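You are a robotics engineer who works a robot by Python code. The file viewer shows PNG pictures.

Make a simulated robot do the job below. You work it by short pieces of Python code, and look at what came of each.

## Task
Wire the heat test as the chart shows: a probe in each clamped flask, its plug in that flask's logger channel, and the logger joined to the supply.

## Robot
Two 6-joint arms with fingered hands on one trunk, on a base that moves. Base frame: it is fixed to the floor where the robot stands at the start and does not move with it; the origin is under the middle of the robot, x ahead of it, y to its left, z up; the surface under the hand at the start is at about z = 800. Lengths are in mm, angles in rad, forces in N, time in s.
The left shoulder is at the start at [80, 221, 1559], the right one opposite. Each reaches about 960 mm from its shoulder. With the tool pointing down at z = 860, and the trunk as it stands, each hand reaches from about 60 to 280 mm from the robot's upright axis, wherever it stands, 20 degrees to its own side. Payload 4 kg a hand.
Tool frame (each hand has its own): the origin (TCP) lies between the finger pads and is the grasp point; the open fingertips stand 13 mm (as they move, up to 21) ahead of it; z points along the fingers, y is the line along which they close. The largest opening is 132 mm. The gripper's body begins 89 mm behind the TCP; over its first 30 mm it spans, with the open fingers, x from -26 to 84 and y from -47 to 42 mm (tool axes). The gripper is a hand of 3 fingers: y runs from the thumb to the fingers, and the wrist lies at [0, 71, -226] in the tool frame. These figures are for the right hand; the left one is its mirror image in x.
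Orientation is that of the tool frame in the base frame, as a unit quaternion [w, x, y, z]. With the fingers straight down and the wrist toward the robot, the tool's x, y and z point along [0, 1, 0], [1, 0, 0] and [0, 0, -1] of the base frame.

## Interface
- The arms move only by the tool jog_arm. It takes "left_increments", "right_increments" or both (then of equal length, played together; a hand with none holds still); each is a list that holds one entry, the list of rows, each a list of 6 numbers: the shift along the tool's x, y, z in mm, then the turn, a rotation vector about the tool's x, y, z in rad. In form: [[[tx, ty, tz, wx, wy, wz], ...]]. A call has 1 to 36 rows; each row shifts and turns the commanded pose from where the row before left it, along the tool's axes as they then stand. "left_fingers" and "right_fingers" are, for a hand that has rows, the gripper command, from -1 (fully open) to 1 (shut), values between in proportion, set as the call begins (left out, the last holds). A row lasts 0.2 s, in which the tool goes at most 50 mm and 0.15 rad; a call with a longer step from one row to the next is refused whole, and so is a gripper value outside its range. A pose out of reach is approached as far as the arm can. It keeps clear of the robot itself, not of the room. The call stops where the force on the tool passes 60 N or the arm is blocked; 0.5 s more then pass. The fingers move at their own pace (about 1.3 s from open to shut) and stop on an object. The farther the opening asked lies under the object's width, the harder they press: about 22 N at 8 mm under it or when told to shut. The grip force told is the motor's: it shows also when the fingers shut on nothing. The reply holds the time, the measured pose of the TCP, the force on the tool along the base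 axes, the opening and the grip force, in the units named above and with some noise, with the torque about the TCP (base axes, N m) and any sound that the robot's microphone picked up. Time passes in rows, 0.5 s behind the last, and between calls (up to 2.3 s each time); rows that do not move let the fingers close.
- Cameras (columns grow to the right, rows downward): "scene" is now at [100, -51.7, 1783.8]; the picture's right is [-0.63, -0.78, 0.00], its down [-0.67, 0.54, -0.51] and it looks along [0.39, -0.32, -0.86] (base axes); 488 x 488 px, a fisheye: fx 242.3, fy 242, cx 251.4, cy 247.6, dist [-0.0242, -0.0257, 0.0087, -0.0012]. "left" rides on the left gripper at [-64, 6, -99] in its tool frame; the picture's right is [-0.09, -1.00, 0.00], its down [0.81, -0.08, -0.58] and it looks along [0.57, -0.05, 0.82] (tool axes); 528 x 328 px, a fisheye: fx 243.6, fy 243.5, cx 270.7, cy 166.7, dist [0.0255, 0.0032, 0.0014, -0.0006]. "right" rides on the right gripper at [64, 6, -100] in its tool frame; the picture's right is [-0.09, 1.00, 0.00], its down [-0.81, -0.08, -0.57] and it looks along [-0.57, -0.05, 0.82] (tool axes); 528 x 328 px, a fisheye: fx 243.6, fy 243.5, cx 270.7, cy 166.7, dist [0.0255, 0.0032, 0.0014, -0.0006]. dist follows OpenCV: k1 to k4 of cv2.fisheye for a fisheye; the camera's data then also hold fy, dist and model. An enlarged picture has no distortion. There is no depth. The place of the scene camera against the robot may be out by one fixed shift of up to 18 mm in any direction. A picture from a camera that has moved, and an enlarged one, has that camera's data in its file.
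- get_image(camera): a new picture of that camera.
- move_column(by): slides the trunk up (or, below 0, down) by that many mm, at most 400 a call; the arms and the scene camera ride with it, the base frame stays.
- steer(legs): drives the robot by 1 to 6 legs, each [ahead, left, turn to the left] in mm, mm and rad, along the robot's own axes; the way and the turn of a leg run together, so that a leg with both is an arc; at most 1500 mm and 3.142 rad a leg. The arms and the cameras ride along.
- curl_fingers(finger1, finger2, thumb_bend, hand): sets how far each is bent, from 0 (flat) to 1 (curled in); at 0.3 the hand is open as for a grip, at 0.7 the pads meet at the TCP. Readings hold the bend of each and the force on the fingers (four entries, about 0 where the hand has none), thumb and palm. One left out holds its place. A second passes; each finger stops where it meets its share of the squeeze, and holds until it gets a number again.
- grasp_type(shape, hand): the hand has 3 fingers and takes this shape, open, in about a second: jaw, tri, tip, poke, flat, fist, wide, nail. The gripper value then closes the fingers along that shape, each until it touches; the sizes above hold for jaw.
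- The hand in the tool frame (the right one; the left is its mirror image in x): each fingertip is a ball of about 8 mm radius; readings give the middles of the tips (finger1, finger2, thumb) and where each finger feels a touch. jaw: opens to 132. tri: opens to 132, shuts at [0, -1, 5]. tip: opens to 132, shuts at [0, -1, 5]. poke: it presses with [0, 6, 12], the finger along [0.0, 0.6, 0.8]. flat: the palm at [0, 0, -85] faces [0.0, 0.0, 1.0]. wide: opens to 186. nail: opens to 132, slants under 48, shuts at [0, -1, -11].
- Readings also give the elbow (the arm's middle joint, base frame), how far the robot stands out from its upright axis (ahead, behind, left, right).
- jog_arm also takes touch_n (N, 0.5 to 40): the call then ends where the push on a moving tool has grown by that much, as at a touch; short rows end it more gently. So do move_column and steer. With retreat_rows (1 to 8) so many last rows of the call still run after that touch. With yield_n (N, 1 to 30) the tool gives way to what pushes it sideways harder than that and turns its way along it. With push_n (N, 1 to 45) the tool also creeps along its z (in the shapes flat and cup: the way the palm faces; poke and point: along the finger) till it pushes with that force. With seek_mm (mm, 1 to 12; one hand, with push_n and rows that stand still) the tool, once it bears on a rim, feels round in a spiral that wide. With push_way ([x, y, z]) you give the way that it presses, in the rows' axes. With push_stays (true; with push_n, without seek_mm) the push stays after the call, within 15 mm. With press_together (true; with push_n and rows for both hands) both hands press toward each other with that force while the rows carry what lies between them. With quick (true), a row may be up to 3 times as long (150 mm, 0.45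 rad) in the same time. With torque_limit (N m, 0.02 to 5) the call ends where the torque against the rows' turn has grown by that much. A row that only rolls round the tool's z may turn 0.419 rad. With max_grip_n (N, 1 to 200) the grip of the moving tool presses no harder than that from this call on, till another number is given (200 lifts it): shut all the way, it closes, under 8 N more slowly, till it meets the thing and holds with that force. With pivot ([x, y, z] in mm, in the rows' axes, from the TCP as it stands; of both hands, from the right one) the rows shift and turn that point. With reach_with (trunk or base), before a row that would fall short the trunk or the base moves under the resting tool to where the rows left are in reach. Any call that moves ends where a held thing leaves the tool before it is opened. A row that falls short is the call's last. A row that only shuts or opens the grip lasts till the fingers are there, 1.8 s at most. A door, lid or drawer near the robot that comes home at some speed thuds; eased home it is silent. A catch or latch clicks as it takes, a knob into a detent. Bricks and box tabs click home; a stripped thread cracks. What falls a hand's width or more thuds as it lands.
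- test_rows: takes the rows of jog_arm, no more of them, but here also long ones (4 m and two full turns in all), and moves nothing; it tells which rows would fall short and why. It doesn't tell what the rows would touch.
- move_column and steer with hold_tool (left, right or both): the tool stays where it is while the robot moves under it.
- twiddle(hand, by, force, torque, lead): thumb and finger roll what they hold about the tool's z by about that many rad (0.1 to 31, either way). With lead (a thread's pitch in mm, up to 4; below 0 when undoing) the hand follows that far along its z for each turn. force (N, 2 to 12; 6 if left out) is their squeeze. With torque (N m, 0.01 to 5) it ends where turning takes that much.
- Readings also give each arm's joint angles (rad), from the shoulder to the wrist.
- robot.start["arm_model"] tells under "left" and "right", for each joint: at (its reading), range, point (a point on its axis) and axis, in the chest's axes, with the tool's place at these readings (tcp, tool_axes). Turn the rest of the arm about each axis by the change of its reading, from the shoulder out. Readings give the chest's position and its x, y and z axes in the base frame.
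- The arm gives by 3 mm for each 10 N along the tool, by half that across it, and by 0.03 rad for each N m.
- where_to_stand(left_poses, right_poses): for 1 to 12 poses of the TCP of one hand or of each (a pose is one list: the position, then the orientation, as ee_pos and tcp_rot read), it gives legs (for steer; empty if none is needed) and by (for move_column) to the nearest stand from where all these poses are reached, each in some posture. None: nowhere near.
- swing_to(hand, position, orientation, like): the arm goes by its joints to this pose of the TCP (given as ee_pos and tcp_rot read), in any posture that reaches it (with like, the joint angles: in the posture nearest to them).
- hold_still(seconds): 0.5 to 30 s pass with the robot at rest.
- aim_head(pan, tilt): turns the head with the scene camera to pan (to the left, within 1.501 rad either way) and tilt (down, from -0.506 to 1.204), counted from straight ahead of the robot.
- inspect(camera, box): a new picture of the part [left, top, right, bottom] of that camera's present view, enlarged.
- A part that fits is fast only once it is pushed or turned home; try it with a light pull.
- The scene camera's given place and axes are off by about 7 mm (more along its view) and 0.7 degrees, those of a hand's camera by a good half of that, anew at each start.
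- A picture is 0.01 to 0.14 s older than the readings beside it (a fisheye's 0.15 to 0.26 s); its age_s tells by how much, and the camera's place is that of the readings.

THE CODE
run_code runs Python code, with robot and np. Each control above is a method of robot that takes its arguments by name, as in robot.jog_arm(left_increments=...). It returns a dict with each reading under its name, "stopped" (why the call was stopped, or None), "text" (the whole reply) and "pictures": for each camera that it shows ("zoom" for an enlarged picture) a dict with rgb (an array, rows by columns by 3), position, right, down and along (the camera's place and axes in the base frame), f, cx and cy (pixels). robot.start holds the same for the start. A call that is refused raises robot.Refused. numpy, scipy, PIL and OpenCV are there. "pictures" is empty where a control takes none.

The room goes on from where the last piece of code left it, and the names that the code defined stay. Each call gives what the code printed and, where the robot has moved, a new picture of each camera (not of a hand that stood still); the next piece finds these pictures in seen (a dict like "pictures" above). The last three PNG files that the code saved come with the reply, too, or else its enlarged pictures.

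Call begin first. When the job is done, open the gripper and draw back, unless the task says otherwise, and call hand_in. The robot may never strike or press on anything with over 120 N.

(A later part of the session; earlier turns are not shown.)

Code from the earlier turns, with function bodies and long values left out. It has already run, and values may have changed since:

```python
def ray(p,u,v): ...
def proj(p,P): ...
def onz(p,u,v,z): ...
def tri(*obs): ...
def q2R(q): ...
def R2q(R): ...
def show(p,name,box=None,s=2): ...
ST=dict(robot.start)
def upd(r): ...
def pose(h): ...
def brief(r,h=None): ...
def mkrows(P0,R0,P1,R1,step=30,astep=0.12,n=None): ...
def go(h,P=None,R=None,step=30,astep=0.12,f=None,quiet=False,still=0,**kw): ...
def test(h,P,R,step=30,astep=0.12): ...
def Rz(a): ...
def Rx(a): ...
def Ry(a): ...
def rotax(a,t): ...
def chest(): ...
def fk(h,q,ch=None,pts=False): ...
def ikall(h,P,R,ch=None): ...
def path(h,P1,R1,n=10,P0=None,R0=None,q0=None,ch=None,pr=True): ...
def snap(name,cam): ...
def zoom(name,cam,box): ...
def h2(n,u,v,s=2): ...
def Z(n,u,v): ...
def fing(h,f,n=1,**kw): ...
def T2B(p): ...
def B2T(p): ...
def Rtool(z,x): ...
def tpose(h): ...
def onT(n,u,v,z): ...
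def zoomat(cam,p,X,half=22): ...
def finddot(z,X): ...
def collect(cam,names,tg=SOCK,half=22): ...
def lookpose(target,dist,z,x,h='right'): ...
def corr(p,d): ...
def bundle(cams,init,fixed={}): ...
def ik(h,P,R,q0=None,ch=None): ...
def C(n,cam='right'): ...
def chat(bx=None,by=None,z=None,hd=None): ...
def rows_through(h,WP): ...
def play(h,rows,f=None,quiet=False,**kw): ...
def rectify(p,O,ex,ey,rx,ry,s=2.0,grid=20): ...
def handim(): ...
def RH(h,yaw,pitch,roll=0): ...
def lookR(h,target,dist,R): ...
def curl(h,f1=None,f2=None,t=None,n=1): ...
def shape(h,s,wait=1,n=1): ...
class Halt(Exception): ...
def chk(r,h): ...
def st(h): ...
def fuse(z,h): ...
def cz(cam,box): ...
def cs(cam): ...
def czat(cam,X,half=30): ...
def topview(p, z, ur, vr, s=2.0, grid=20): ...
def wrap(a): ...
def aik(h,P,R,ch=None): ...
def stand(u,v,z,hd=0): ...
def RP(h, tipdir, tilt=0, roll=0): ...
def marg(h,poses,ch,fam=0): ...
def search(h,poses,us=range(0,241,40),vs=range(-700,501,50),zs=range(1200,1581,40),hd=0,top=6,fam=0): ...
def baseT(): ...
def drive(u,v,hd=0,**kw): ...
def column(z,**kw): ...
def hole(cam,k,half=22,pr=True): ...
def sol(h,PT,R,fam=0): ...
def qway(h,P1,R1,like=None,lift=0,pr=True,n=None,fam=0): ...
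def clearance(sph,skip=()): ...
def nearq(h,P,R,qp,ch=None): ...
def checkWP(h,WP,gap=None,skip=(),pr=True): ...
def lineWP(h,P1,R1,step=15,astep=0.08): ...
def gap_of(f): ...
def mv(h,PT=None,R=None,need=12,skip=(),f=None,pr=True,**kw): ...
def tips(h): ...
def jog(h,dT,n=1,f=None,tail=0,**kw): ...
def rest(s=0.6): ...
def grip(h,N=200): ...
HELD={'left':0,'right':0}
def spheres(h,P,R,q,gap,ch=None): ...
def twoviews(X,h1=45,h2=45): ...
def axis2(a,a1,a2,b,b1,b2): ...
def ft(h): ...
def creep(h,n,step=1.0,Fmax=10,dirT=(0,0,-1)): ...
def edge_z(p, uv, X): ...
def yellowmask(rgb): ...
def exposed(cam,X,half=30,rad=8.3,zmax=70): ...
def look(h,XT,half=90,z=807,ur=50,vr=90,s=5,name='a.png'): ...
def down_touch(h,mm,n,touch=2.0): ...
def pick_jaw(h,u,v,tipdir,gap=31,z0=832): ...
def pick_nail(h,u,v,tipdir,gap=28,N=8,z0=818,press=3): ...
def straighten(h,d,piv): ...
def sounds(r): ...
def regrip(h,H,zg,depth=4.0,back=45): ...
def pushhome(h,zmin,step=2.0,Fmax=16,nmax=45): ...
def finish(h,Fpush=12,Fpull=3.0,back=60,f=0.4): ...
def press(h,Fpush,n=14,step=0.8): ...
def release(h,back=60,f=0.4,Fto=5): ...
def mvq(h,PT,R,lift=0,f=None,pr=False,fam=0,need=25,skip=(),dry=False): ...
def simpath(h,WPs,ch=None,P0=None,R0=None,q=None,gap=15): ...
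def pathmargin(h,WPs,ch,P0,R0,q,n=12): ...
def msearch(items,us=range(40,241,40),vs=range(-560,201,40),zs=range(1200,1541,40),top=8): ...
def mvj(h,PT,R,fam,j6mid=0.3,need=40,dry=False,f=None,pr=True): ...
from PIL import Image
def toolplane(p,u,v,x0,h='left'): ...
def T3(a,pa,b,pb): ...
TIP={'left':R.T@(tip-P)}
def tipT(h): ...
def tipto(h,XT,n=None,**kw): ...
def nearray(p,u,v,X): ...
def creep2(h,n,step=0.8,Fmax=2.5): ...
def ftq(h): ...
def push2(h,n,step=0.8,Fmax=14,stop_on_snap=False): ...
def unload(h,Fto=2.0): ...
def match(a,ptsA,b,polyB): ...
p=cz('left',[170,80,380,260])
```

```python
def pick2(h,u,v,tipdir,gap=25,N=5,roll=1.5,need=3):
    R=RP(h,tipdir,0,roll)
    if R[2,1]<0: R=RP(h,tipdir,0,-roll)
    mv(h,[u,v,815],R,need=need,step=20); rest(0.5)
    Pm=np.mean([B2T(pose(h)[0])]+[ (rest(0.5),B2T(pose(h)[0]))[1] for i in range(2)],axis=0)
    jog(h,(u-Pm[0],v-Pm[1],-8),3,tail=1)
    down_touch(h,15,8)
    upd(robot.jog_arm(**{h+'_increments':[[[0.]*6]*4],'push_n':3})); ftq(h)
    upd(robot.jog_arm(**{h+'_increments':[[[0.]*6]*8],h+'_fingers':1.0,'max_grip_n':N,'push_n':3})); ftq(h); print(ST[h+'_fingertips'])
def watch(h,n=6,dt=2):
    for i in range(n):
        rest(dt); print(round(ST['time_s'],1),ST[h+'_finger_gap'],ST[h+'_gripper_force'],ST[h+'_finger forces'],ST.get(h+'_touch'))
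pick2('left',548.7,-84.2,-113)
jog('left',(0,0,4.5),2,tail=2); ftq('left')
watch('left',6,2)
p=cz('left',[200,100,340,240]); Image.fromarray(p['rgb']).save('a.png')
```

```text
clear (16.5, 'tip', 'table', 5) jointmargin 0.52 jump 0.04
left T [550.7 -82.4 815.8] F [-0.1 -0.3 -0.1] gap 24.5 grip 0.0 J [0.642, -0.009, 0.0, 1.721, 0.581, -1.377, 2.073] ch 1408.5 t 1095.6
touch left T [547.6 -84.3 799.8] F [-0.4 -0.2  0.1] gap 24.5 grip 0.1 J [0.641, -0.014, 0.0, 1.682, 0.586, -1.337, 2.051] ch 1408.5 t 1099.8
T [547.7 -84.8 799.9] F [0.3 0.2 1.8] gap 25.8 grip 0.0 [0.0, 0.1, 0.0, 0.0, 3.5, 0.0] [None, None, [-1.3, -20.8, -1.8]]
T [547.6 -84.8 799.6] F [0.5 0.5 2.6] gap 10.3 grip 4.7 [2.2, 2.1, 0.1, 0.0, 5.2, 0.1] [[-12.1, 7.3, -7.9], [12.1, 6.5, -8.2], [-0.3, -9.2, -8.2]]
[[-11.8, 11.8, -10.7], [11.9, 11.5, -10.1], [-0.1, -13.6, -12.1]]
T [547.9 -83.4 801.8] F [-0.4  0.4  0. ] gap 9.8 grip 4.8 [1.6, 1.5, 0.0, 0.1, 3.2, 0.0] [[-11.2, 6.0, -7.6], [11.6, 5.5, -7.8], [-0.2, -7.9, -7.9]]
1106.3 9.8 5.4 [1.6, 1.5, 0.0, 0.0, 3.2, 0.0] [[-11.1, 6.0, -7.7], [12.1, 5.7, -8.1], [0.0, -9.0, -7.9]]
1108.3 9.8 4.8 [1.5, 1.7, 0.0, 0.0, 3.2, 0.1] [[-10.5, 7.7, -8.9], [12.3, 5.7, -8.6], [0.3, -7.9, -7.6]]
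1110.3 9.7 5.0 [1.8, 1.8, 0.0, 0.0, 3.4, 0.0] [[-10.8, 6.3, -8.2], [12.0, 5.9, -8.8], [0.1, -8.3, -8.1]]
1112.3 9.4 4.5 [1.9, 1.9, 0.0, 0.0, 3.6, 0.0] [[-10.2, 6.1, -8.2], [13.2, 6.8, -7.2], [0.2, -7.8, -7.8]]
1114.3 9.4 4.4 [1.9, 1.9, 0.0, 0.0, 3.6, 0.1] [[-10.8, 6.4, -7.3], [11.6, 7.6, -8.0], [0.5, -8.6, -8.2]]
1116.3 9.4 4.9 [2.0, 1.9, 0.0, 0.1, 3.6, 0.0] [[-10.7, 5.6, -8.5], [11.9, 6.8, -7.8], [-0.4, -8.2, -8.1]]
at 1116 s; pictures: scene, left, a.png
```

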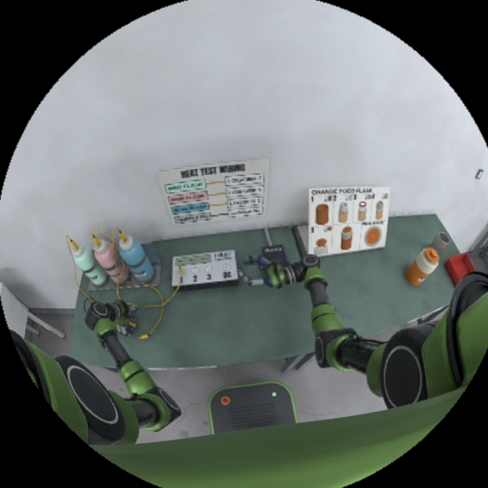

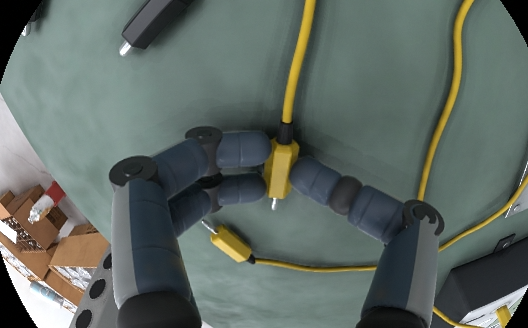

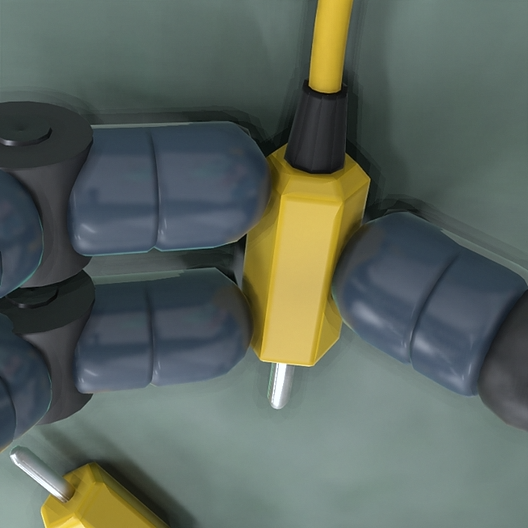

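```python
HELD['left']=30
jog('left',(0,0,8),2,tail=1)
grip('left',8); watch('left',2,2)
for k in range(2):
    jog('left',(8,-20,6),2); jog('left',(-8,20,-6),2)
watch('left',3,2)
p=cz('left',[200,100,340,240]); Image.fromarray(p['rgb']).save('a.png')
```

```text
gap 9.4 grip 4.7 [[-11.8, 11.8, -10.7], [11.9, 11.5, -10.1], [-0.1, -13.6, -12.1]] [1.8, 2.0, 0.1, 0.0, 3.6, 0.0] F [0.01, 0.19, -0.44]
1120.2 9.4 5.3 [1.8, 1.9, 0.0, 0.0, 3.5, 0.0] [[-11.2, 6.3, -8.5], [12.1, 6.1, -7.4], [-0.1, -8.2, -7.5]]
1122.2 9.4 4.6 [1.8, 2.0, 0.1, 0.0, 3.6, 0.1] [[-11.1, 5.9, -7.7], [12.4, 7.4, -8.3], [0.2, -8.0, -7.3]]
1127.5 9.4 5.3 [1.7, 1.7, 0.0, 0.0, 3.5, 0.0] [[-11.8, 6.1, -7.6], [11.6, 5.6, -8.5], [-0.1, -8.1, -9.2]]
1129.5 9.4 5.0 [1.7, 1.9, 0.1, 0.0, 3.5, 0.0] [[-10.9, 5.9, -8.6], [12.0, 5.8, -7.9], [-0.1, -7.9, -9.2]]
1131.5 8.7 4.8 [1.9, 1.6, 0.0, 0.1, 3.4, 0.0] [[-11.8, 5.9, -8.1], [11.8, 6.0, -7.3], [0.2, -7.7, -7.6]]
at 1132 s; pictures: scene, left, a.png
```

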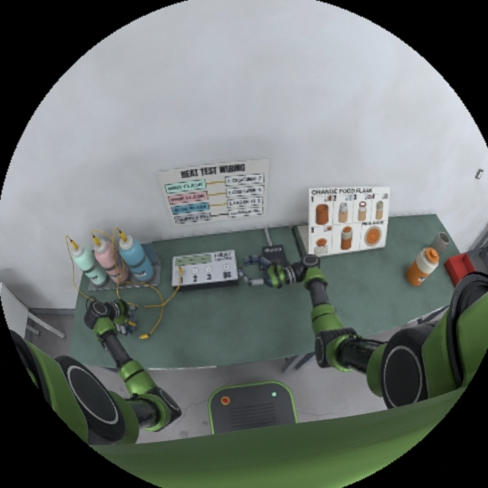

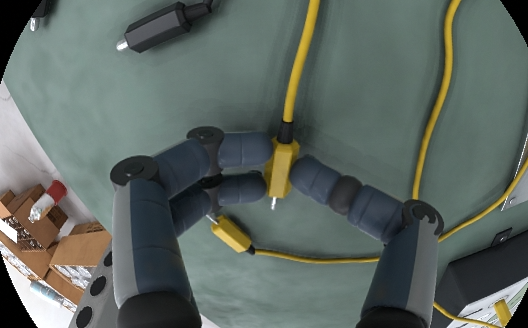

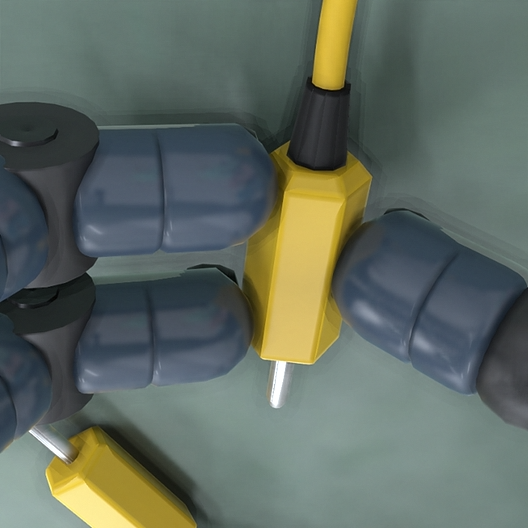

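```python
pz=cz('scene',[60,245,160,355]); Image.fromarray(pz['rgb']).resize((pz['rgb'].shape[1]*2,pz['rgb'].shape[0]*2),Image.LANCZOS).save('a.png')
pz=cz('left',[100,0,420,140]); Image.fromarray(pz['rgb']).save('b.png')
```

```text
at 1132 s; pictures: a.png, b.png
```

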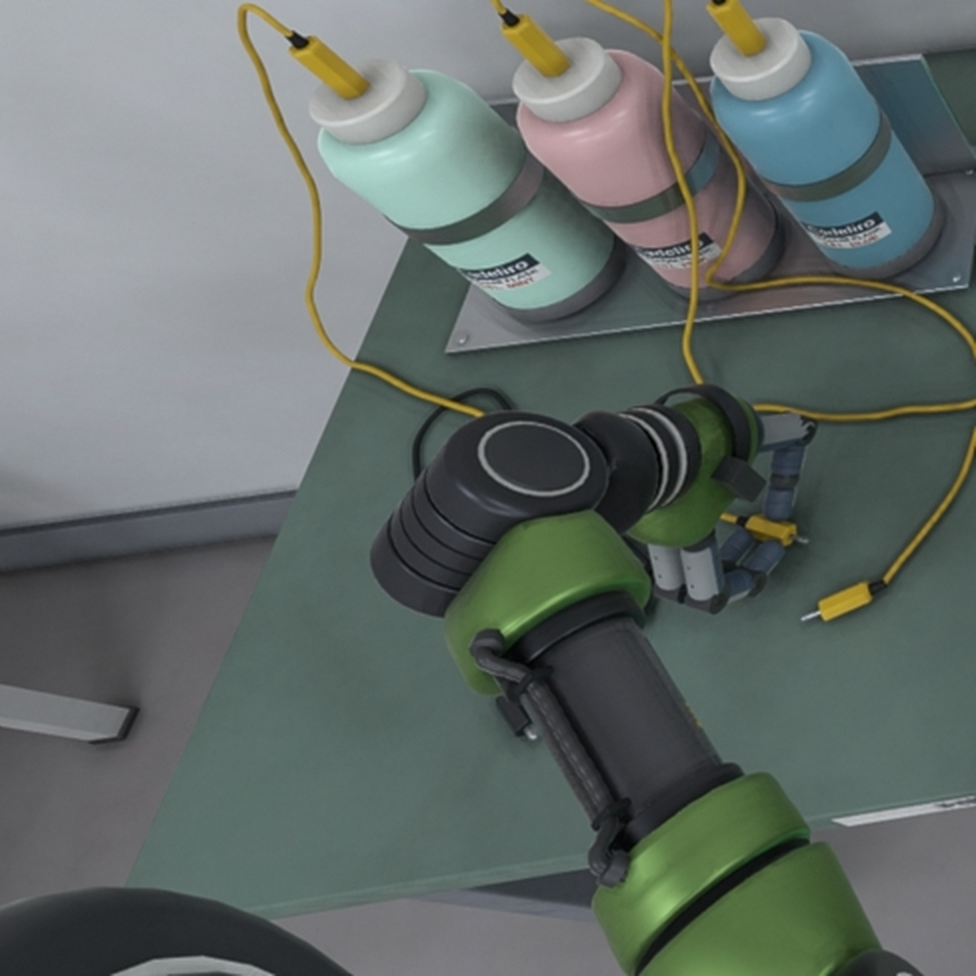

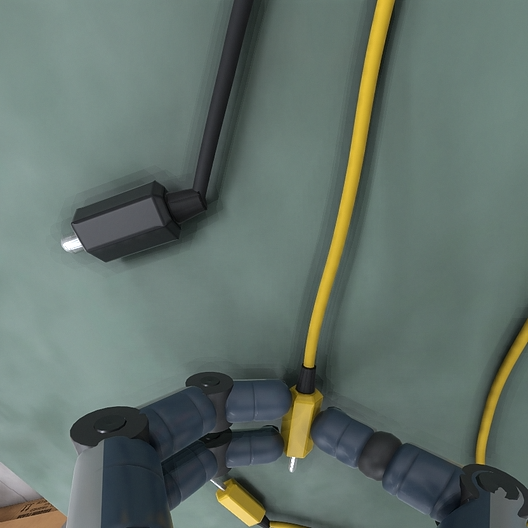

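```python
jog('left',(0,0,32),4)
r=jog('left',(25,-110,20),10,tail=1); print(r['stopped'],sounds(r)); ftq('left')
for PT,yaw in [((660,-360,930),25),((670,-375,945),25)]:
    try:
        print(PT,yaw); mvq('left',PT,RH('left',yaw,0),fam=1,dry=True,pr=True)
    except Exception as e: print('ERR',e)
```

```text
None []
T [ 571.3 -195.2  860.9] F [-0.2 -0.1 -0.1] gap 8.6 grip 5.2 [1.5, 1.5, 0.0, 0.0, 3.0, 0.0] [[-11.8, 5.3, -6.4], [11.7, 5.7, -7.1], [0.3, -7.5, -9.4]]
(660, -360, 930) 25
q1 [-0.419 -0.269  0.     1.634  0.647  0.253  0.939] margin 0.15
   2 tcp [ 608. -215.  852.] wrist [ 516. -201. 1069.] z [ 0.14  0.1  -0.98] cam [0.51 0.85 0.16]
   4 tcp [ 640. -238.  849.] wrist [ 515. -232. 1050.] z [ 0.32  0.17 -0.93] cam [0.57 0.76 0.33]
   6 tcp [ 666. -261.  852.] wrist [ 510. -262. 1031.] z [ 0.48  0.23 -0.85] cam [0.57 0.65 0.5 ]
   8 tcp [ 684. -284.  860.] wrist [ 502. -290. 1012.] z [ 0.63  0.28 -0.73] cam [0.53 0.54 0.66]
   10 tcp [ 693. -306.  872.] wrist [ 490. -317.  993.] z [ 0.74  0.31 -0.59] cam [0.44 0.43 0.79]
   12 tcp [ 694. -326.  887.] wrist [ 475. -342.  974.] z [ 0.83  0.35 -0.43] cam [0.33 0.31 0.89]
   14 tcp [ 687. -342.  904.] wrist [ 457. -364.  956.] z [ 0.89  0.38 -0.26] cam [0.2  0.19 0.96]
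   16 tcp [ 671. -355.  921.] wrist [ 437. -383.  939.] z [ 0.91  0.41 -0.09] cam [0.07 0.06 1.  ]
   17 tcp [ 660. -360.  930.] wrist [ 426. -391.  930.] z [0.91 0.42 0.  ] cam [-0. -0.  1.]
clear (3.9, 'held', 'logger', 9) jointmargin -0.08 jump 0.1
(670, -375, 945) 25
q1 [-0.454 -0.241  0.     1.656  0.891  0.24   0.694] margin 0.14
   2 tcp [ 609. -218.  856.] wrist [ 517. -199. 1073.] z [ 0.14  0.08 -0.99] cam [0.52 0.84 0.15]
   4 tcp [ 642. -243.  857.] wrist [ 518. -227. 1058.] z [ 0.32  0.13 -0.94] cam [0.59 0.75 0.3 ]
   6 tcp [ 670. -269.  863.] wrist [ 516. -256. 1042.] z [ 0.48  0.17 -0.86] cam [0.6  0.65 0.46]
   8 tcp [ 690. -295.  873.] wrist [ 511. -283. 1027.] z [ 0.62  0.2  -0.76] cam [0.56 0.56 0.61]
   10 tcp [ 703. -318.  885.] wrist [ 503. -310. 1011.] z [ 0.74  0.23 -0.63] cam [0.49 0.46 0.74]
   12 tcp [ 708. -338.  899.] wrist [ 492. -335.  996.] z [ 0.83  0.26 -0.49] cam [0.39 0.37 0.85]
   14 tcp [ 705. -354.  914.] wrist [ 479. -358.  981.] z [ 0.89  0.3  -0.35] cam [0.27 0.28 0.92]
   16 tcp [ 696. -365.  927.] wrist [ 463. -379.  967.] z [ 0.91  0.35 -0.21] cam [0.15 0.17 0.97]
   18 tcp [ 680. -373.  940.] wrist [ 445. -398.  952.] z [ 0.91  0.4  -0.07] cam [0.05 0.06 1.  ]
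   19 tcp [ 670. -375.  945.] wrist [ 436. -406.  945.] z [0.91 0.42 0.  ] cam [-0. -0.  1.]
clear (9.7, 'held', 'logger', 8) jointmargin -0.1 jump 0.1
at 1136 s; pictures: scene, left
```

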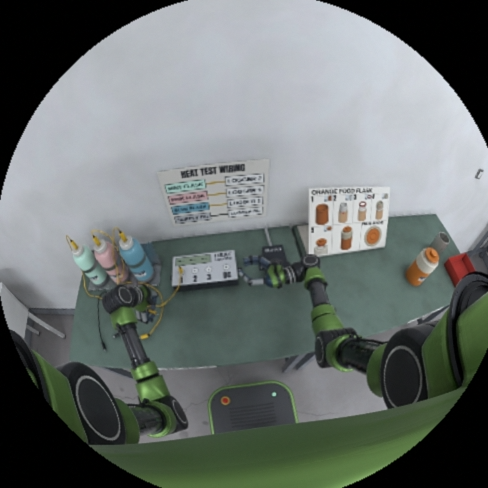

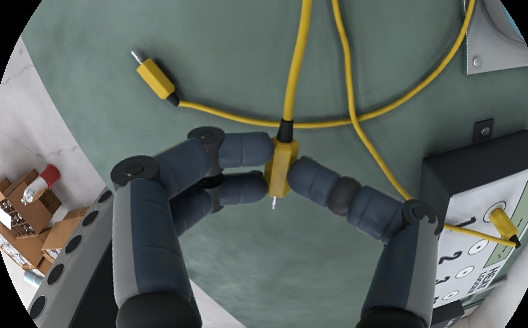

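```python
r=jog('left',(-28,-50,32),6,tail=1); ftq('left')
mvq('left',(635,-385,940),RH('left',25,0),fam=1,dry=True,pr=True)
```

```text
T [ 543.9 -245.   893.2] F [-0.2 -0.1 -0.1] gap 8.2 grip 8.0 [2.9, 2.9, 0.0, 0.0, 5.4, 0.0] [[-11.8, 5.3, -6.3], [10.8, 4.8, -7.5], [0.1, -6.5, -9.6]]
q1 [-0.548 -0.304  0.     1.692  1.014  0.332  0.582] margin 0.23
   3 tcp [ 595. -280.  885.] wrist [ 489. -253. 1095.] z [ 0.23  0.07 -0.97] cam [0.58 0.79 0.19]
   6 tcp [ 636. -318.  888.] wrist [ 487. -286. 1069.] z [ 0.47  0.09 -0.88] cam [0.64 0.65 0.41]
   9 tcp [ 664. -353.  899.] wrist [ 479. -318. 1043.] z [ 0.68  0.11 -0.73] cam [0.58 0.53 0.62]
   12 tcp [ 677. -378.  913.] wrist [ 466. -348. 1016.] z [ 0.82  0.15 -0.55] cam [0.45 0.42 0.79]
   15 tcp [ 675. -391.  926.] wrist [ 448. -375.  990.] z [ 0.91  0.22 -0.36] cam [0.28 0.32 0.91]
   18 tcp [ 661. -393.  935.] wrist [ 426. -398.  965.] z [ 0.93  0.32 -0.17] cam [0.12 0.18 0.98]
   21 tcp [ 635. -385.  940.] wrist [ 401. -416.  940.] z [0.91 0.42 0.  ] cam [-0. -0.  1.]
clear (44.8, 'held', 'logger', 10) jointmargin -0.1 jump 0.12
at 1137 s; pictures: scene, left
```

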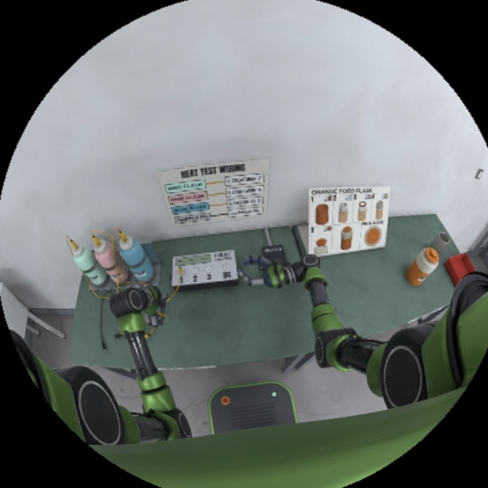

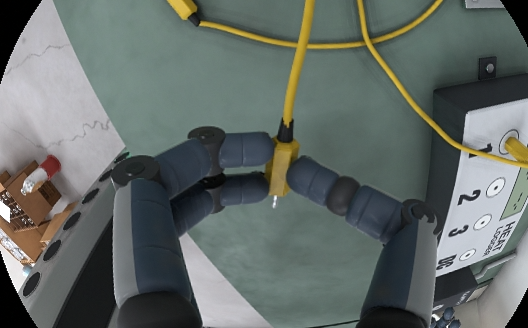

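```python
pz=cz('scene',[50,215,200,365]); Image.fromarray(pz['rgb']).resize((pz['rgb'].shape[1]*2,pz['rgb'].shape[0]*2),Image.LANCZOS).save('a.png')
pz=cz('right',[60,0,260,160]); Image.fromarray(pz['rgb']).save('b.png')
```

```text
at 1137 s; pictures: a.png, b.png
```

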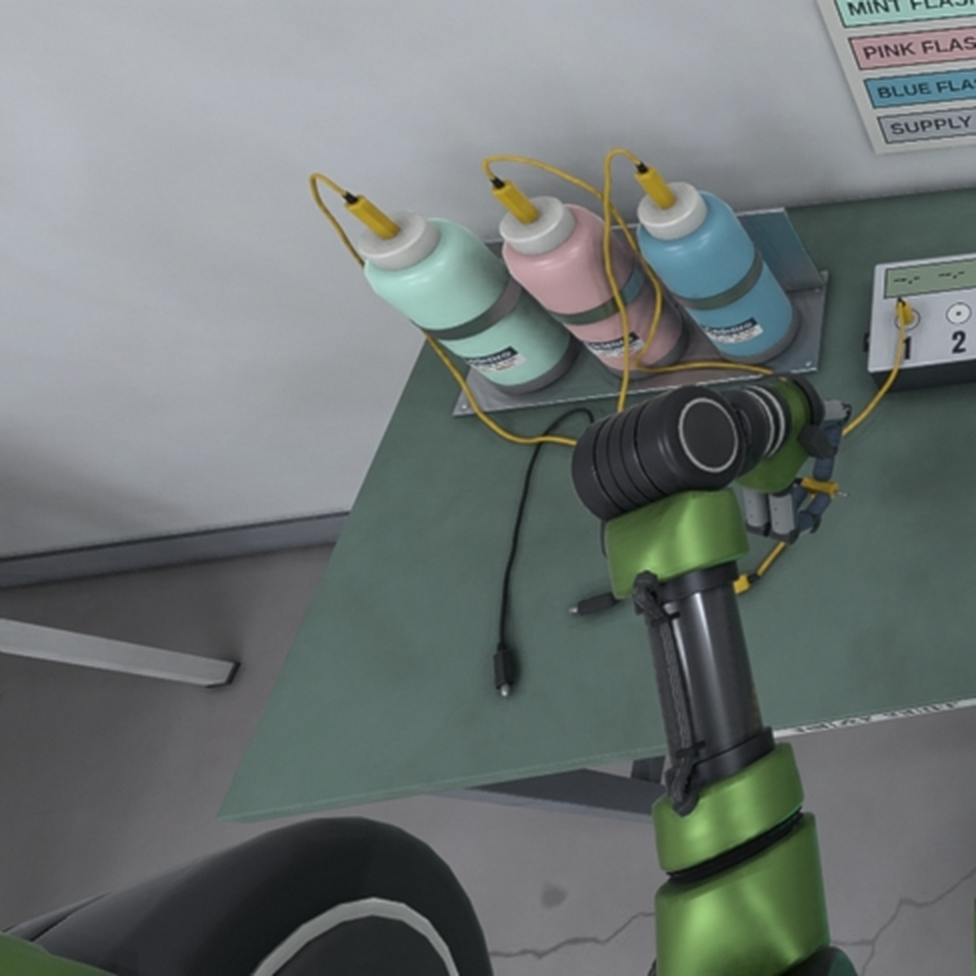

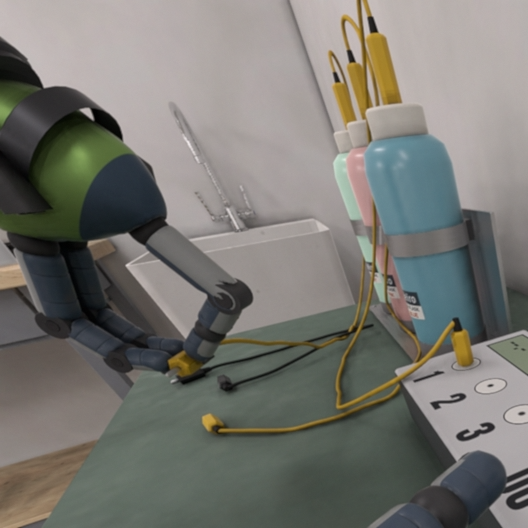

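```python
mvq('left',(635,-385,940),RH('left',25,0),fam=1)
rest(0.5); ftq('left')
pz=cz('scene',[50,215,230,365]); Image.fromarray(pz['rgb']).resize((pz['rgb'].shape[1]*2,pz['rgb'].shape[0]*2),Image.LANCZOS).save('b.png')
P,R=pose('left'); X=P+R@np.array([2,-1,-8])
a,b=twoviews(X,55,40)
```

```text
clear (44.8, 'held', 'logger', 10) jointmargin -0.1 jump 0.12
left T [ 632.7 -383.1  940.6] F [-0.  -0.3 -0.3] gap 7.7 grip 7.9 J [-0.548, -0.323, 0.0, 1.714, 1.0, 0.332, 0.599] ch 1407.9 t 1142.1
T [ 633.  -383.3  940.6] F [ 0.1  0.1 -0.1] gap 7.6 grip 8.2 [3.6, 2.9, 0.1, 0.0, 5.6, 0.1] [[-10.8, 5.0, -5.0], [8.9, 5.3, -5.9], [-0.3, -7.6, -8.5]]
at 1143 s; pictures: scene, left, b.png, a.png
```

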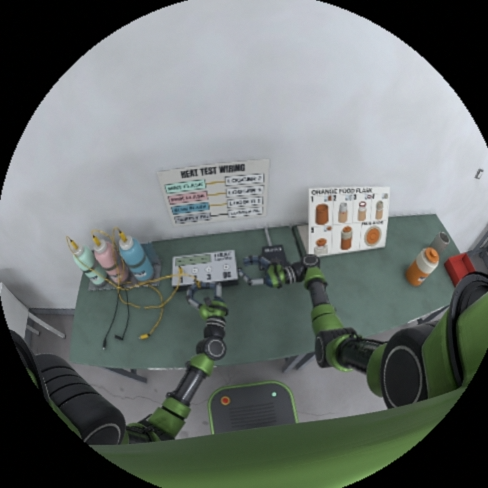

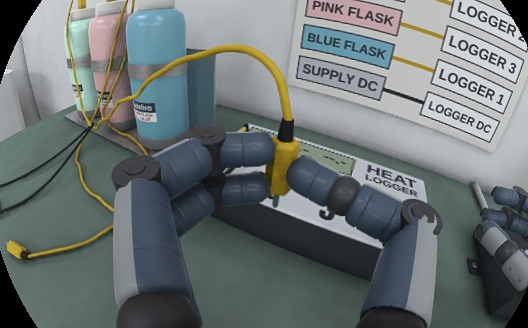

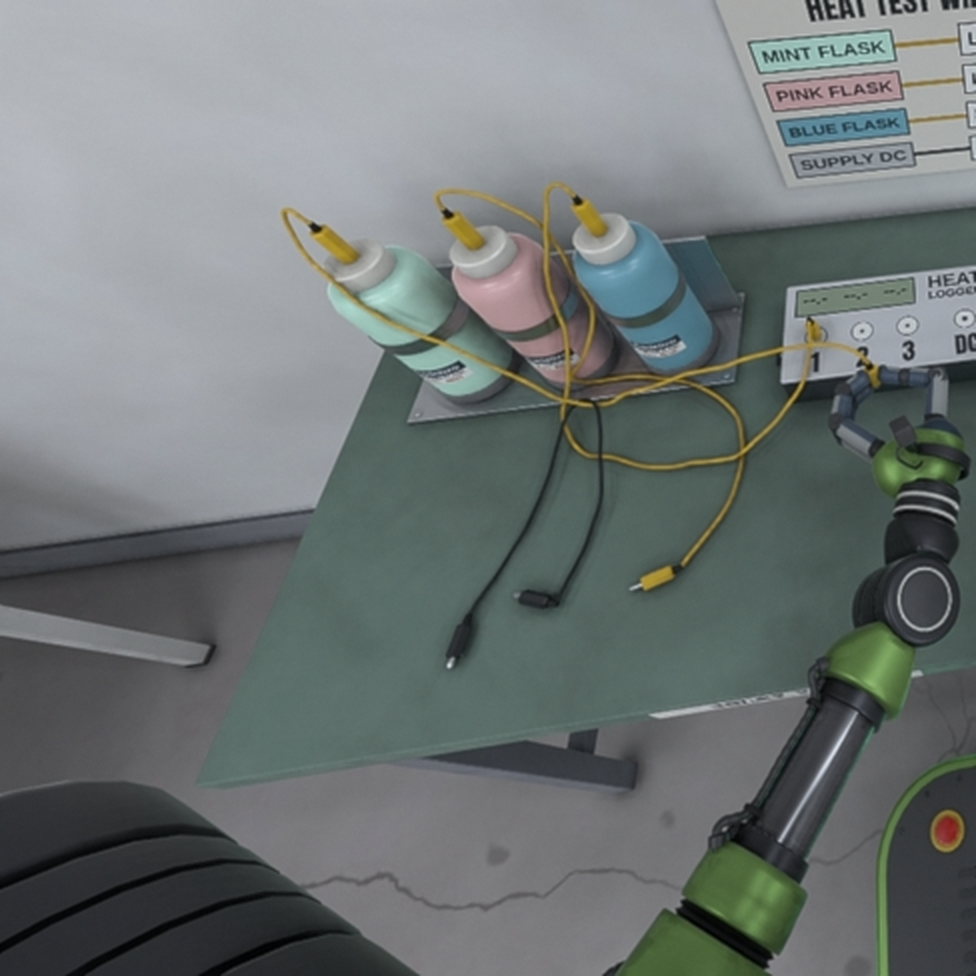

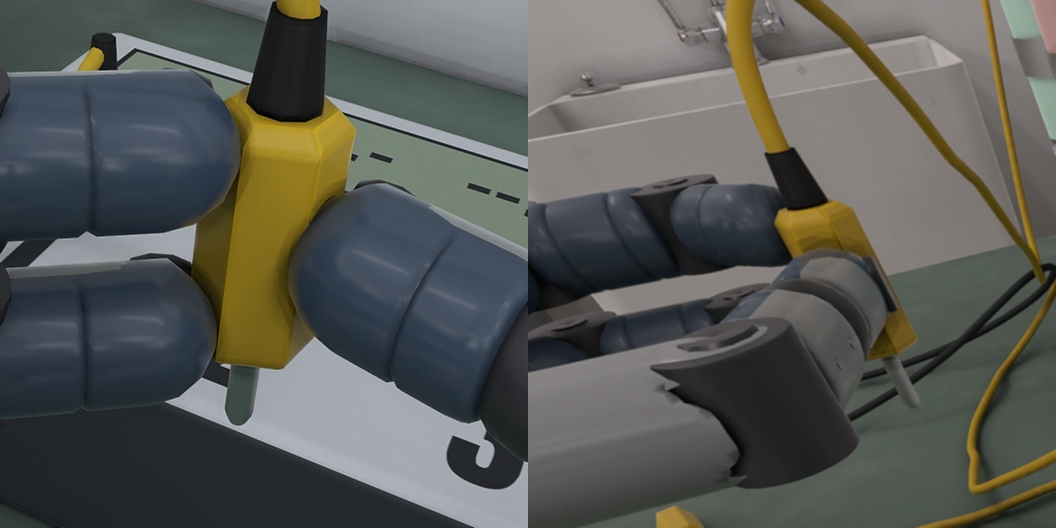

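```python
def plugpose(h,a,b,topA,topB,tipA,tipB):
    top,r1=tri((a,*topA),(b,*topB)); tip,r2=tri((a,*tipA),(b,*tipB))
    P,R=pose(h); d=axis2(a,topA,tipA,b,topB,tipB)
    print('res',r1,r2,'tool top',(R.T@(top-P)).round(1),'tip',(R.T@(tip-P)).round(1),'len',round(np.linalg.norm(top-tip),1),'d',B2T(np.array(d)).round(3),'d2',B2T((tip-top)/np.linalg.norm(tip-top)).round(3))
    TIP[h]=R.T@(tip-P); return np.array(d)
d=plugpose('left',a,b,(300,10),(253,151),(238,422),(386,406))
```

```text
res [0.52, 0.52] [0.61, 0.61] tool top [-26.2  -1.2  -4.4] tip [27.2 -1.3 -5.5] len 53.5 d [-0.013 -0.014 -1.   ] d2 [-0.017 -0.014 -1.   ]
at 1143 s; pictures: none, as the robot has not moved
```

```python
straighten('left',d,TIP['left'])
def tipmv(h,XT,need=3,R=None,**kw):
    P,R0=pose(h)
    if R is None: R=R0
    Pt=T2B(np.array(XT,float))-R@TIP[h]
    mv(h,B2T(Pt),R,need=need,**kw); rest(0.5); print('tip',tipT(h).round(1))
HELD['left']=27
tipmv('left',(700,-368,895),step=15)
tipmv('left',(741.5,-360.3,862),need=1,step=10)
ftq('left')
a,b=twoviews(T2B(np.array([742,-360.3,860])),30,35)
```

```text
clear (40.2, 'held', 'logger', 4) jointmargin 0.15 jump 0.12
left T [ 703.4 -364.4  923.9] F [ 0.6  0.1 -0.1] gap 7.6 grip 8.0 J [-0.375, -0.169, 0.0, 1.522, 0.438, 0.25, 1.129] ch 1407.9 t 1144.7
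tip [ 699.4 -367.6  896.6]
clear (7.2, 'held', 'logger', 3) jointmargin 0.16 jump 0.12
left T [ 746.3 -357.9  889. ] F [ 0.6 -0.5  0. ] gap 7.6 grip 7.8 J [-0.312, -0.028, 0.0, 1.274, 0.124, 0.339, 1.438] ch 1408.4 t 1146.9
tip [ 741.9 -361.1  861.7]
T [ 746.  -357.9  889. ] F [ 0.1  0.2 -0.8] gap 7.6 grip 8.3 [3.6, 3.0, 0.1, 0.1, 5.6, 0.0] [[-11.0, 5.3, -5.4], [10.0, 4.6, -5.5], [-0.4, -7.7, -8.7]]
at 1147 s; pictures: scene, left, a.png
```

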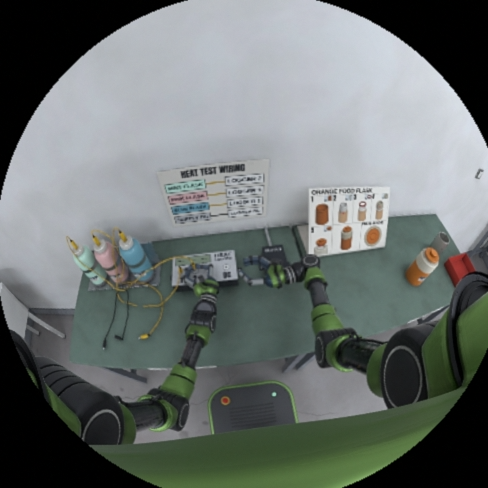

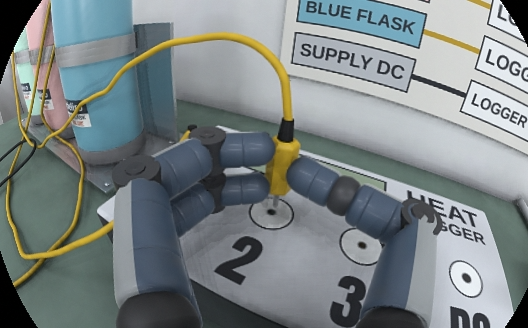

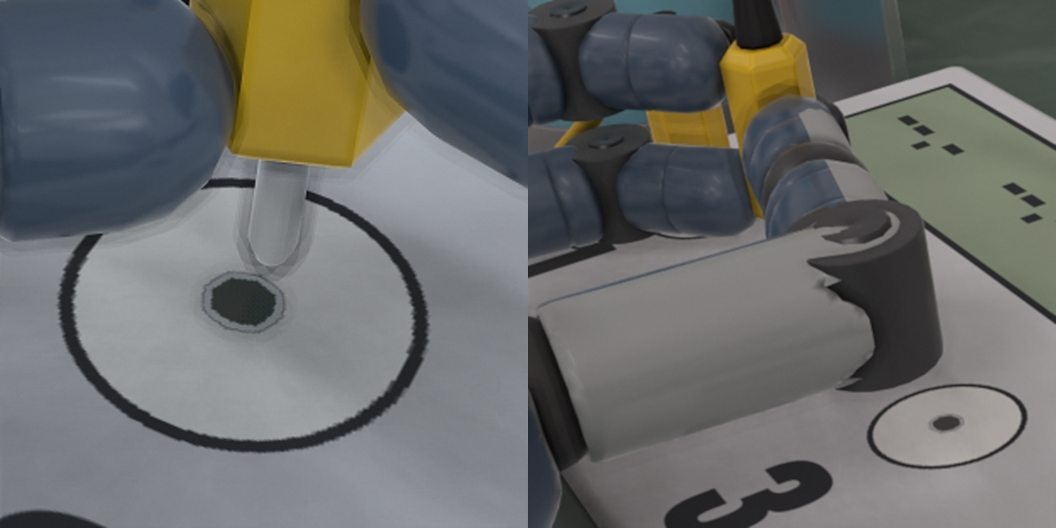

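```python
def offs(h,a,tippx,holepx,zpl=855.5):
    P,R=pose(h); tb=P+R@TIP[h]; t2=nearray(a,*tippx,tb); H=onz(a,*holepx,zpl)
    off=B2T(H)-B2T(t2); print('pred',np.round(proj(a,tb)),'tip',B2T(t2).round(1),'hole',B2T(H).round(1),'off',off.round(2)); return off
off=offs('left',a,(273,259),(244,301))
jog('left',(off[0]-1.0,off[1],-4.5),3,tail=3)
print(tipT('left')); ftq('left')
a,b=twoviews(T2B(np.array([742,-360.3,858])),30,35)
```

```text
pred [281. 252.] tip [ 741.4 -360.8  861.3] hole [ 742.1 -358.8  855.5] off [ 0.75  1.95 -5.76]
[ 743.738 -359.281  856.787]
T [ 747.8 -356.1  884.1] F [ 0.1 -0.2 -0.2] gap 7.6 grip 7.7 [3.5, 3.0, 0.0, 0.1, 5.7, 0.1] [[-11.2, 4.8, -4.3], [10.3, 5.6, -5.6], [0.3, -7.0, -8.8]]
at 1149 s; pictures: scene, left, a.png
```

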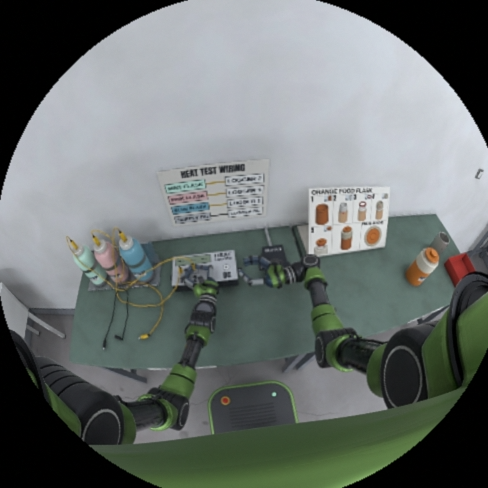

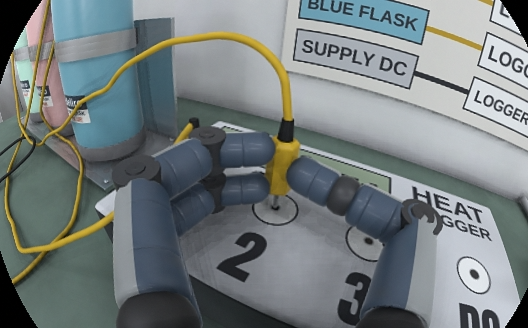

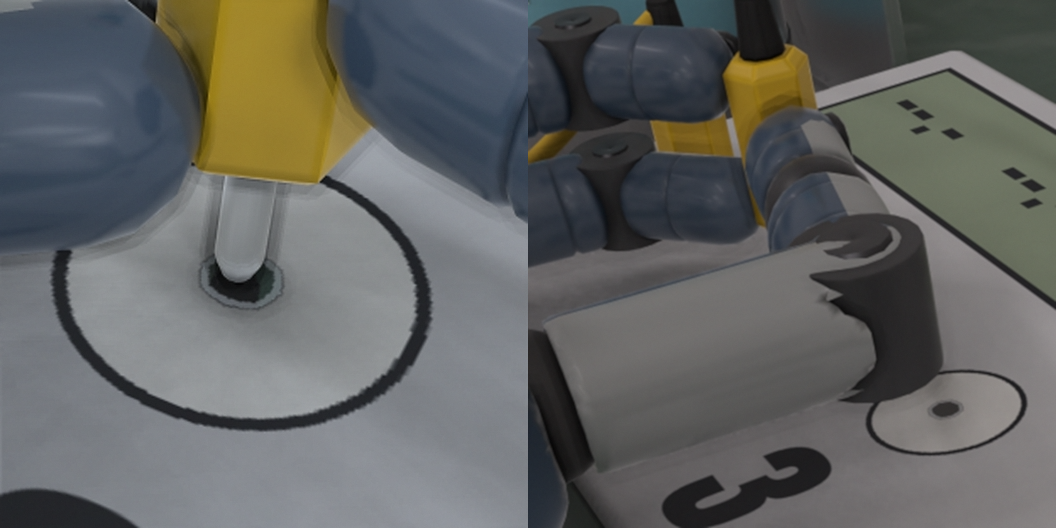

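```python
creep2('left',5,0.9,2.2)
a,b=twoviews(T2B(np.array([742,-360.3,858])),30,35)
```

```text
[ 742.4 -359.5  854.9] [-0.2 -0.1 -0. ] 7.6 []
[ 742.  -359.1  854.2] [-0.4 -0.5  0.2] 7.6 []
[ 742.5 -359.7  854.7] [ 0.  -0.3  1.1] 7.6 []
[ 741.6 -359.8  854.2] [-0.1 -0.7  1.8] 7.6 []
[ 742.1 -359.9  853.8] [-1.1 -0.3  2.4] 7.6 []
at 1153 s; pictures: scene, left, a.png
```

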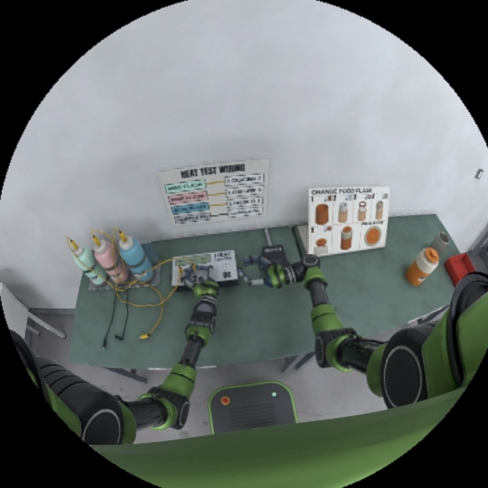

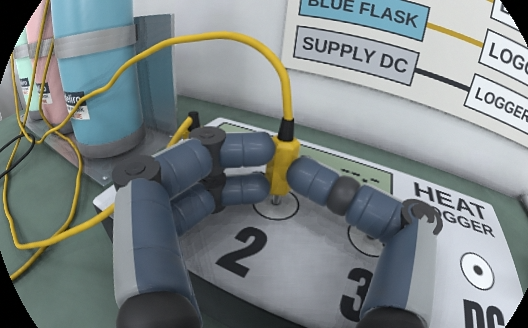

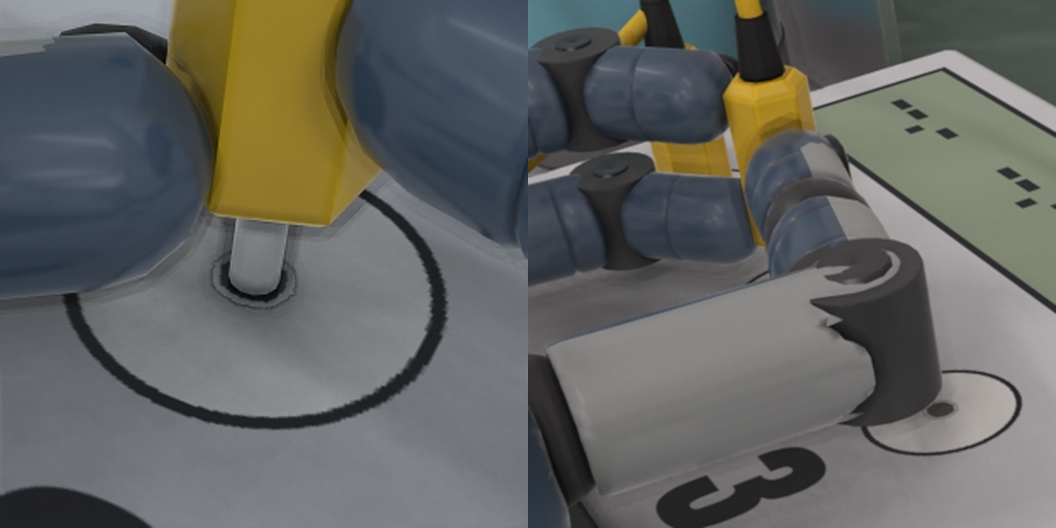

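```python
jog('left',(-0.7,-0.3,0),1,tail=2)
creep2('left',9,0.9,5.5)
ftq('left')
a,b=twoviews(T2B(np.array([742,-360.3,864])),40,40)
```

```text
[ 741.2 -360.1  851.8] [0.2 0.2 3.9] 7.5 []
[ 741.2 -360.1  851.8] [-0.5  0.2  3.5] 7.5 []
[ 741.4 -360.1  850.2] [-0.4  0.3  2.8] 7.5 []
[ 741.2 -360.2  850. ] [0.  0.3 2.9] 7.5 []
[ 740.8 -359.5  849. ] [-0.1  0.3  3. ] 7.5 []
[ 740.8 -359.4  848.6] [-0.2  0.5  3.7] 7.5 []
[ 742.2 -360.3  848.2] [-0.1  0.6  4.6] 7.5 []
[ 742.3 -360.2  847.7] [-0.5  0.9  6.2] 7.3 []
T [ 746.4 -357.1  875. ] F [-0.5  0.9  6.2] gap 7.3 grip 8.4 [3.1, 5.6, 0.0, 0.0, 5.2, 0.1] [[-11.7, 5.8, -6.1], [12.8, 5.2, -5.3], [0.0, -7.6, -9.3]]
at 1161 s; pictures: scene, left, a.png
```

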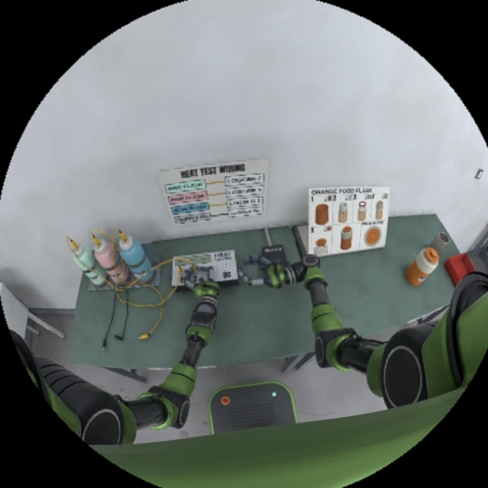

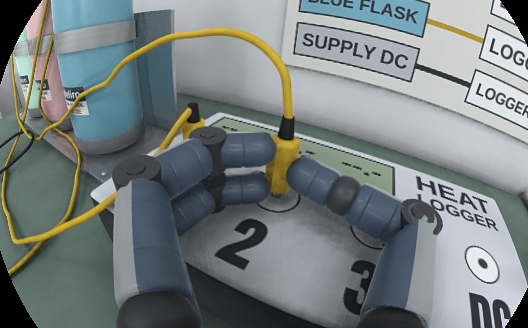

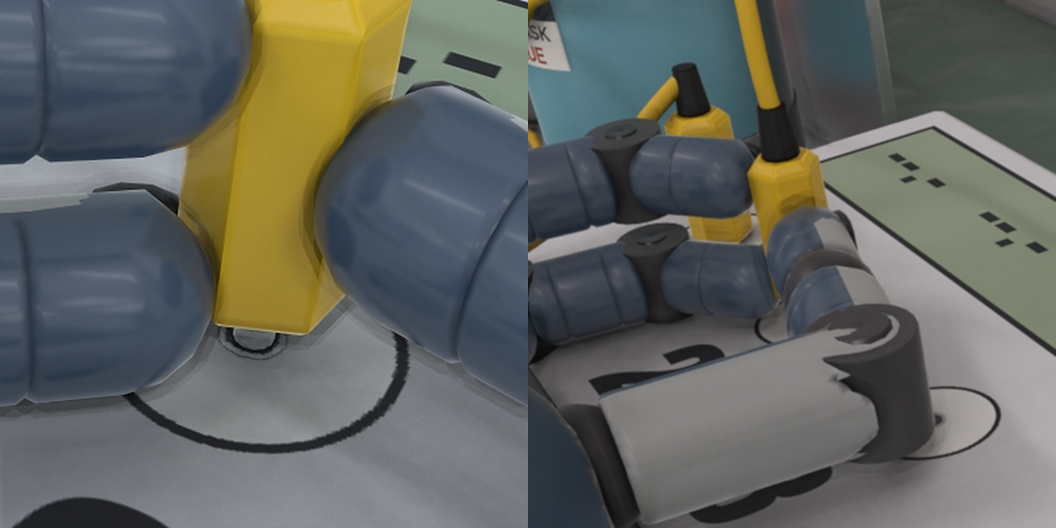

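```python
jog('left',(0,0,0.9),1,tail=3); ftq('left')
r=fing('left',1-21/66,4); print(sounds(r)); ftq('left')
P,R=pose('left'); zT=B2T(R[:,2])
jog('left',(zT[0]*3.6,zT[1]*3.6,884.6-P[2]),3,tail=2); ftq('left')
a,b=twoviews(T2B(np.array([742,-360.3,876])),60,50)
```

```text
T [ 746.4 -357.2  875. ] F [-1.1  1.1  6. ] gap 7.3 grip 7.7 [3.0, 5.5, 0.1, 0.0, 5.4, 0.0] [[-9.9, 4.9, -6.8], [13.2, 4.7, -4.7], [-0.2, -6.6, -9.2]]
[]
T [ 746.4 -357.2  875.2] F [0.1 0.2 0.3] gap 21.2 grip 0.1 [0.1, 0.1, 0.0, 0.0, 0.0, 0.0] [[-9.9, 4.9, -6.8], [13.2, 4.7, -4.7], [-0.2, -6.6, -9.2]]
T [ 749.2 -356.4  881.8] F [-0.3 -0.3  0. ] gap 21.2 grip 0.2 [0.0, 0.0, 0.0, 0.1, 0.1, 0.0] [[-9.9, 4.9, -6.8], [13.2, 4.7, -4.7], [-0.2, -6.6, -9.2]]
at 1166 s; pictures: scene, left, a.png
```

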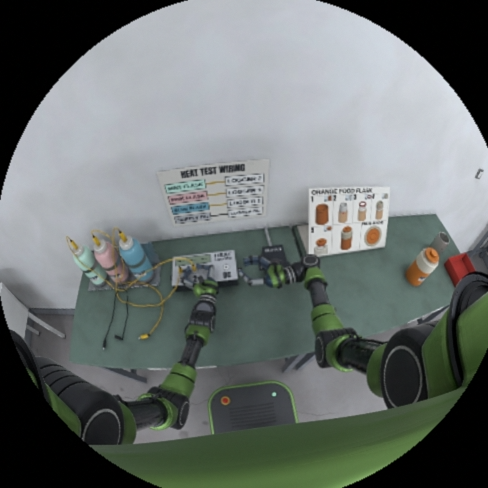

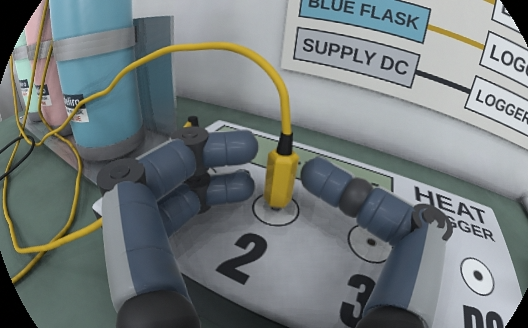

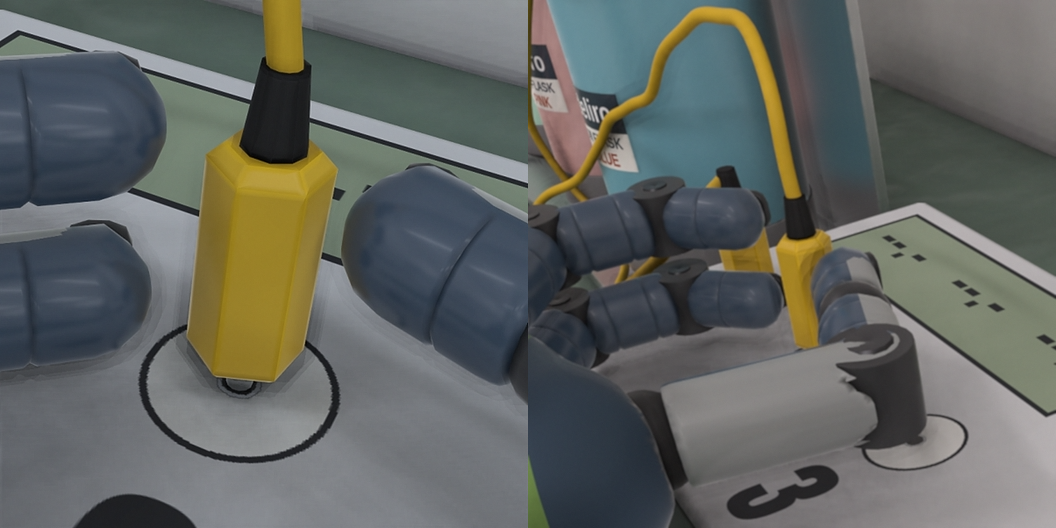

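```python
P,R=pose('left'); yT=B2T(R[:,1])
jog('left',(-yT[0]*1.8,-yT[1]*1.8,2.2),1,tail=2)
upd(robot.jog_arm(left_increments=[[[0.]*6]*8],left_fingers=1.0,max_grip_n=10)); rest(0.5); ftq('left')
push2('left',12,0.8,12,stop_on_snap=True); ftq('left')
a,b=twoviews(T2B(np.array([742,-360.3,872])),60,50)
```

```text
T [ 749.4 -356.1  885.4] F [-0.7  0.5  0.2] gap 8.0 grip 4.4 [1.4, 2.9, 0.1, 0.0, 3.3, 0.0] [[-8.1, 5.0, -8.7], [11.6, 7.7, -8.1], [0.6, -6.1, -8.9]]
885.4 [-0.8  0.4  0.2] 8.0 5.1 [] | 885.0 [-0.7  0.6  2.8] 8.1 4.2 [] | 884.5 [-0.4  1.2  4.3] 8.1 5.1 [] | 884.0 [-0.9  1.1  5.3] 8.1 4.8 [] | 883.9 [-1.4  1.1  5.8] 8.1 5.1 [] | 883.4 [-1.8  1.   7.2] 8.1 4.5 [] | 883.6 [-2.   1.1  8.2] 8.1 5.5 [] | 883.2 [-2.7  1.6  9.3] 7.9 5.0 [] | 882.9 [-2.7  1.1  9.7] 8.0 4.7 [] | 882.7 [-3.   1.5 11.7] 8.0 5.2 [] | 882.7 [-3.2  1.6 11.6] 8.0 5.1 [] | 881.9 [-3.4  2.7 13.7] 7.9 5.0 [] | 
T [ 750.  -358.1  881.9] F [-3.4  2.7 13.7] gap 7.9 grip 5.0 [10.2, 4.2, 0.0, 0.1, 2.5, 0.0] [[-6.8, 5.9, -5.2], [12.0, 7.0, -7.7], [-0.1, -5.4, -7.1]]
at 1180 s; pictures: scene, left, a.png
```

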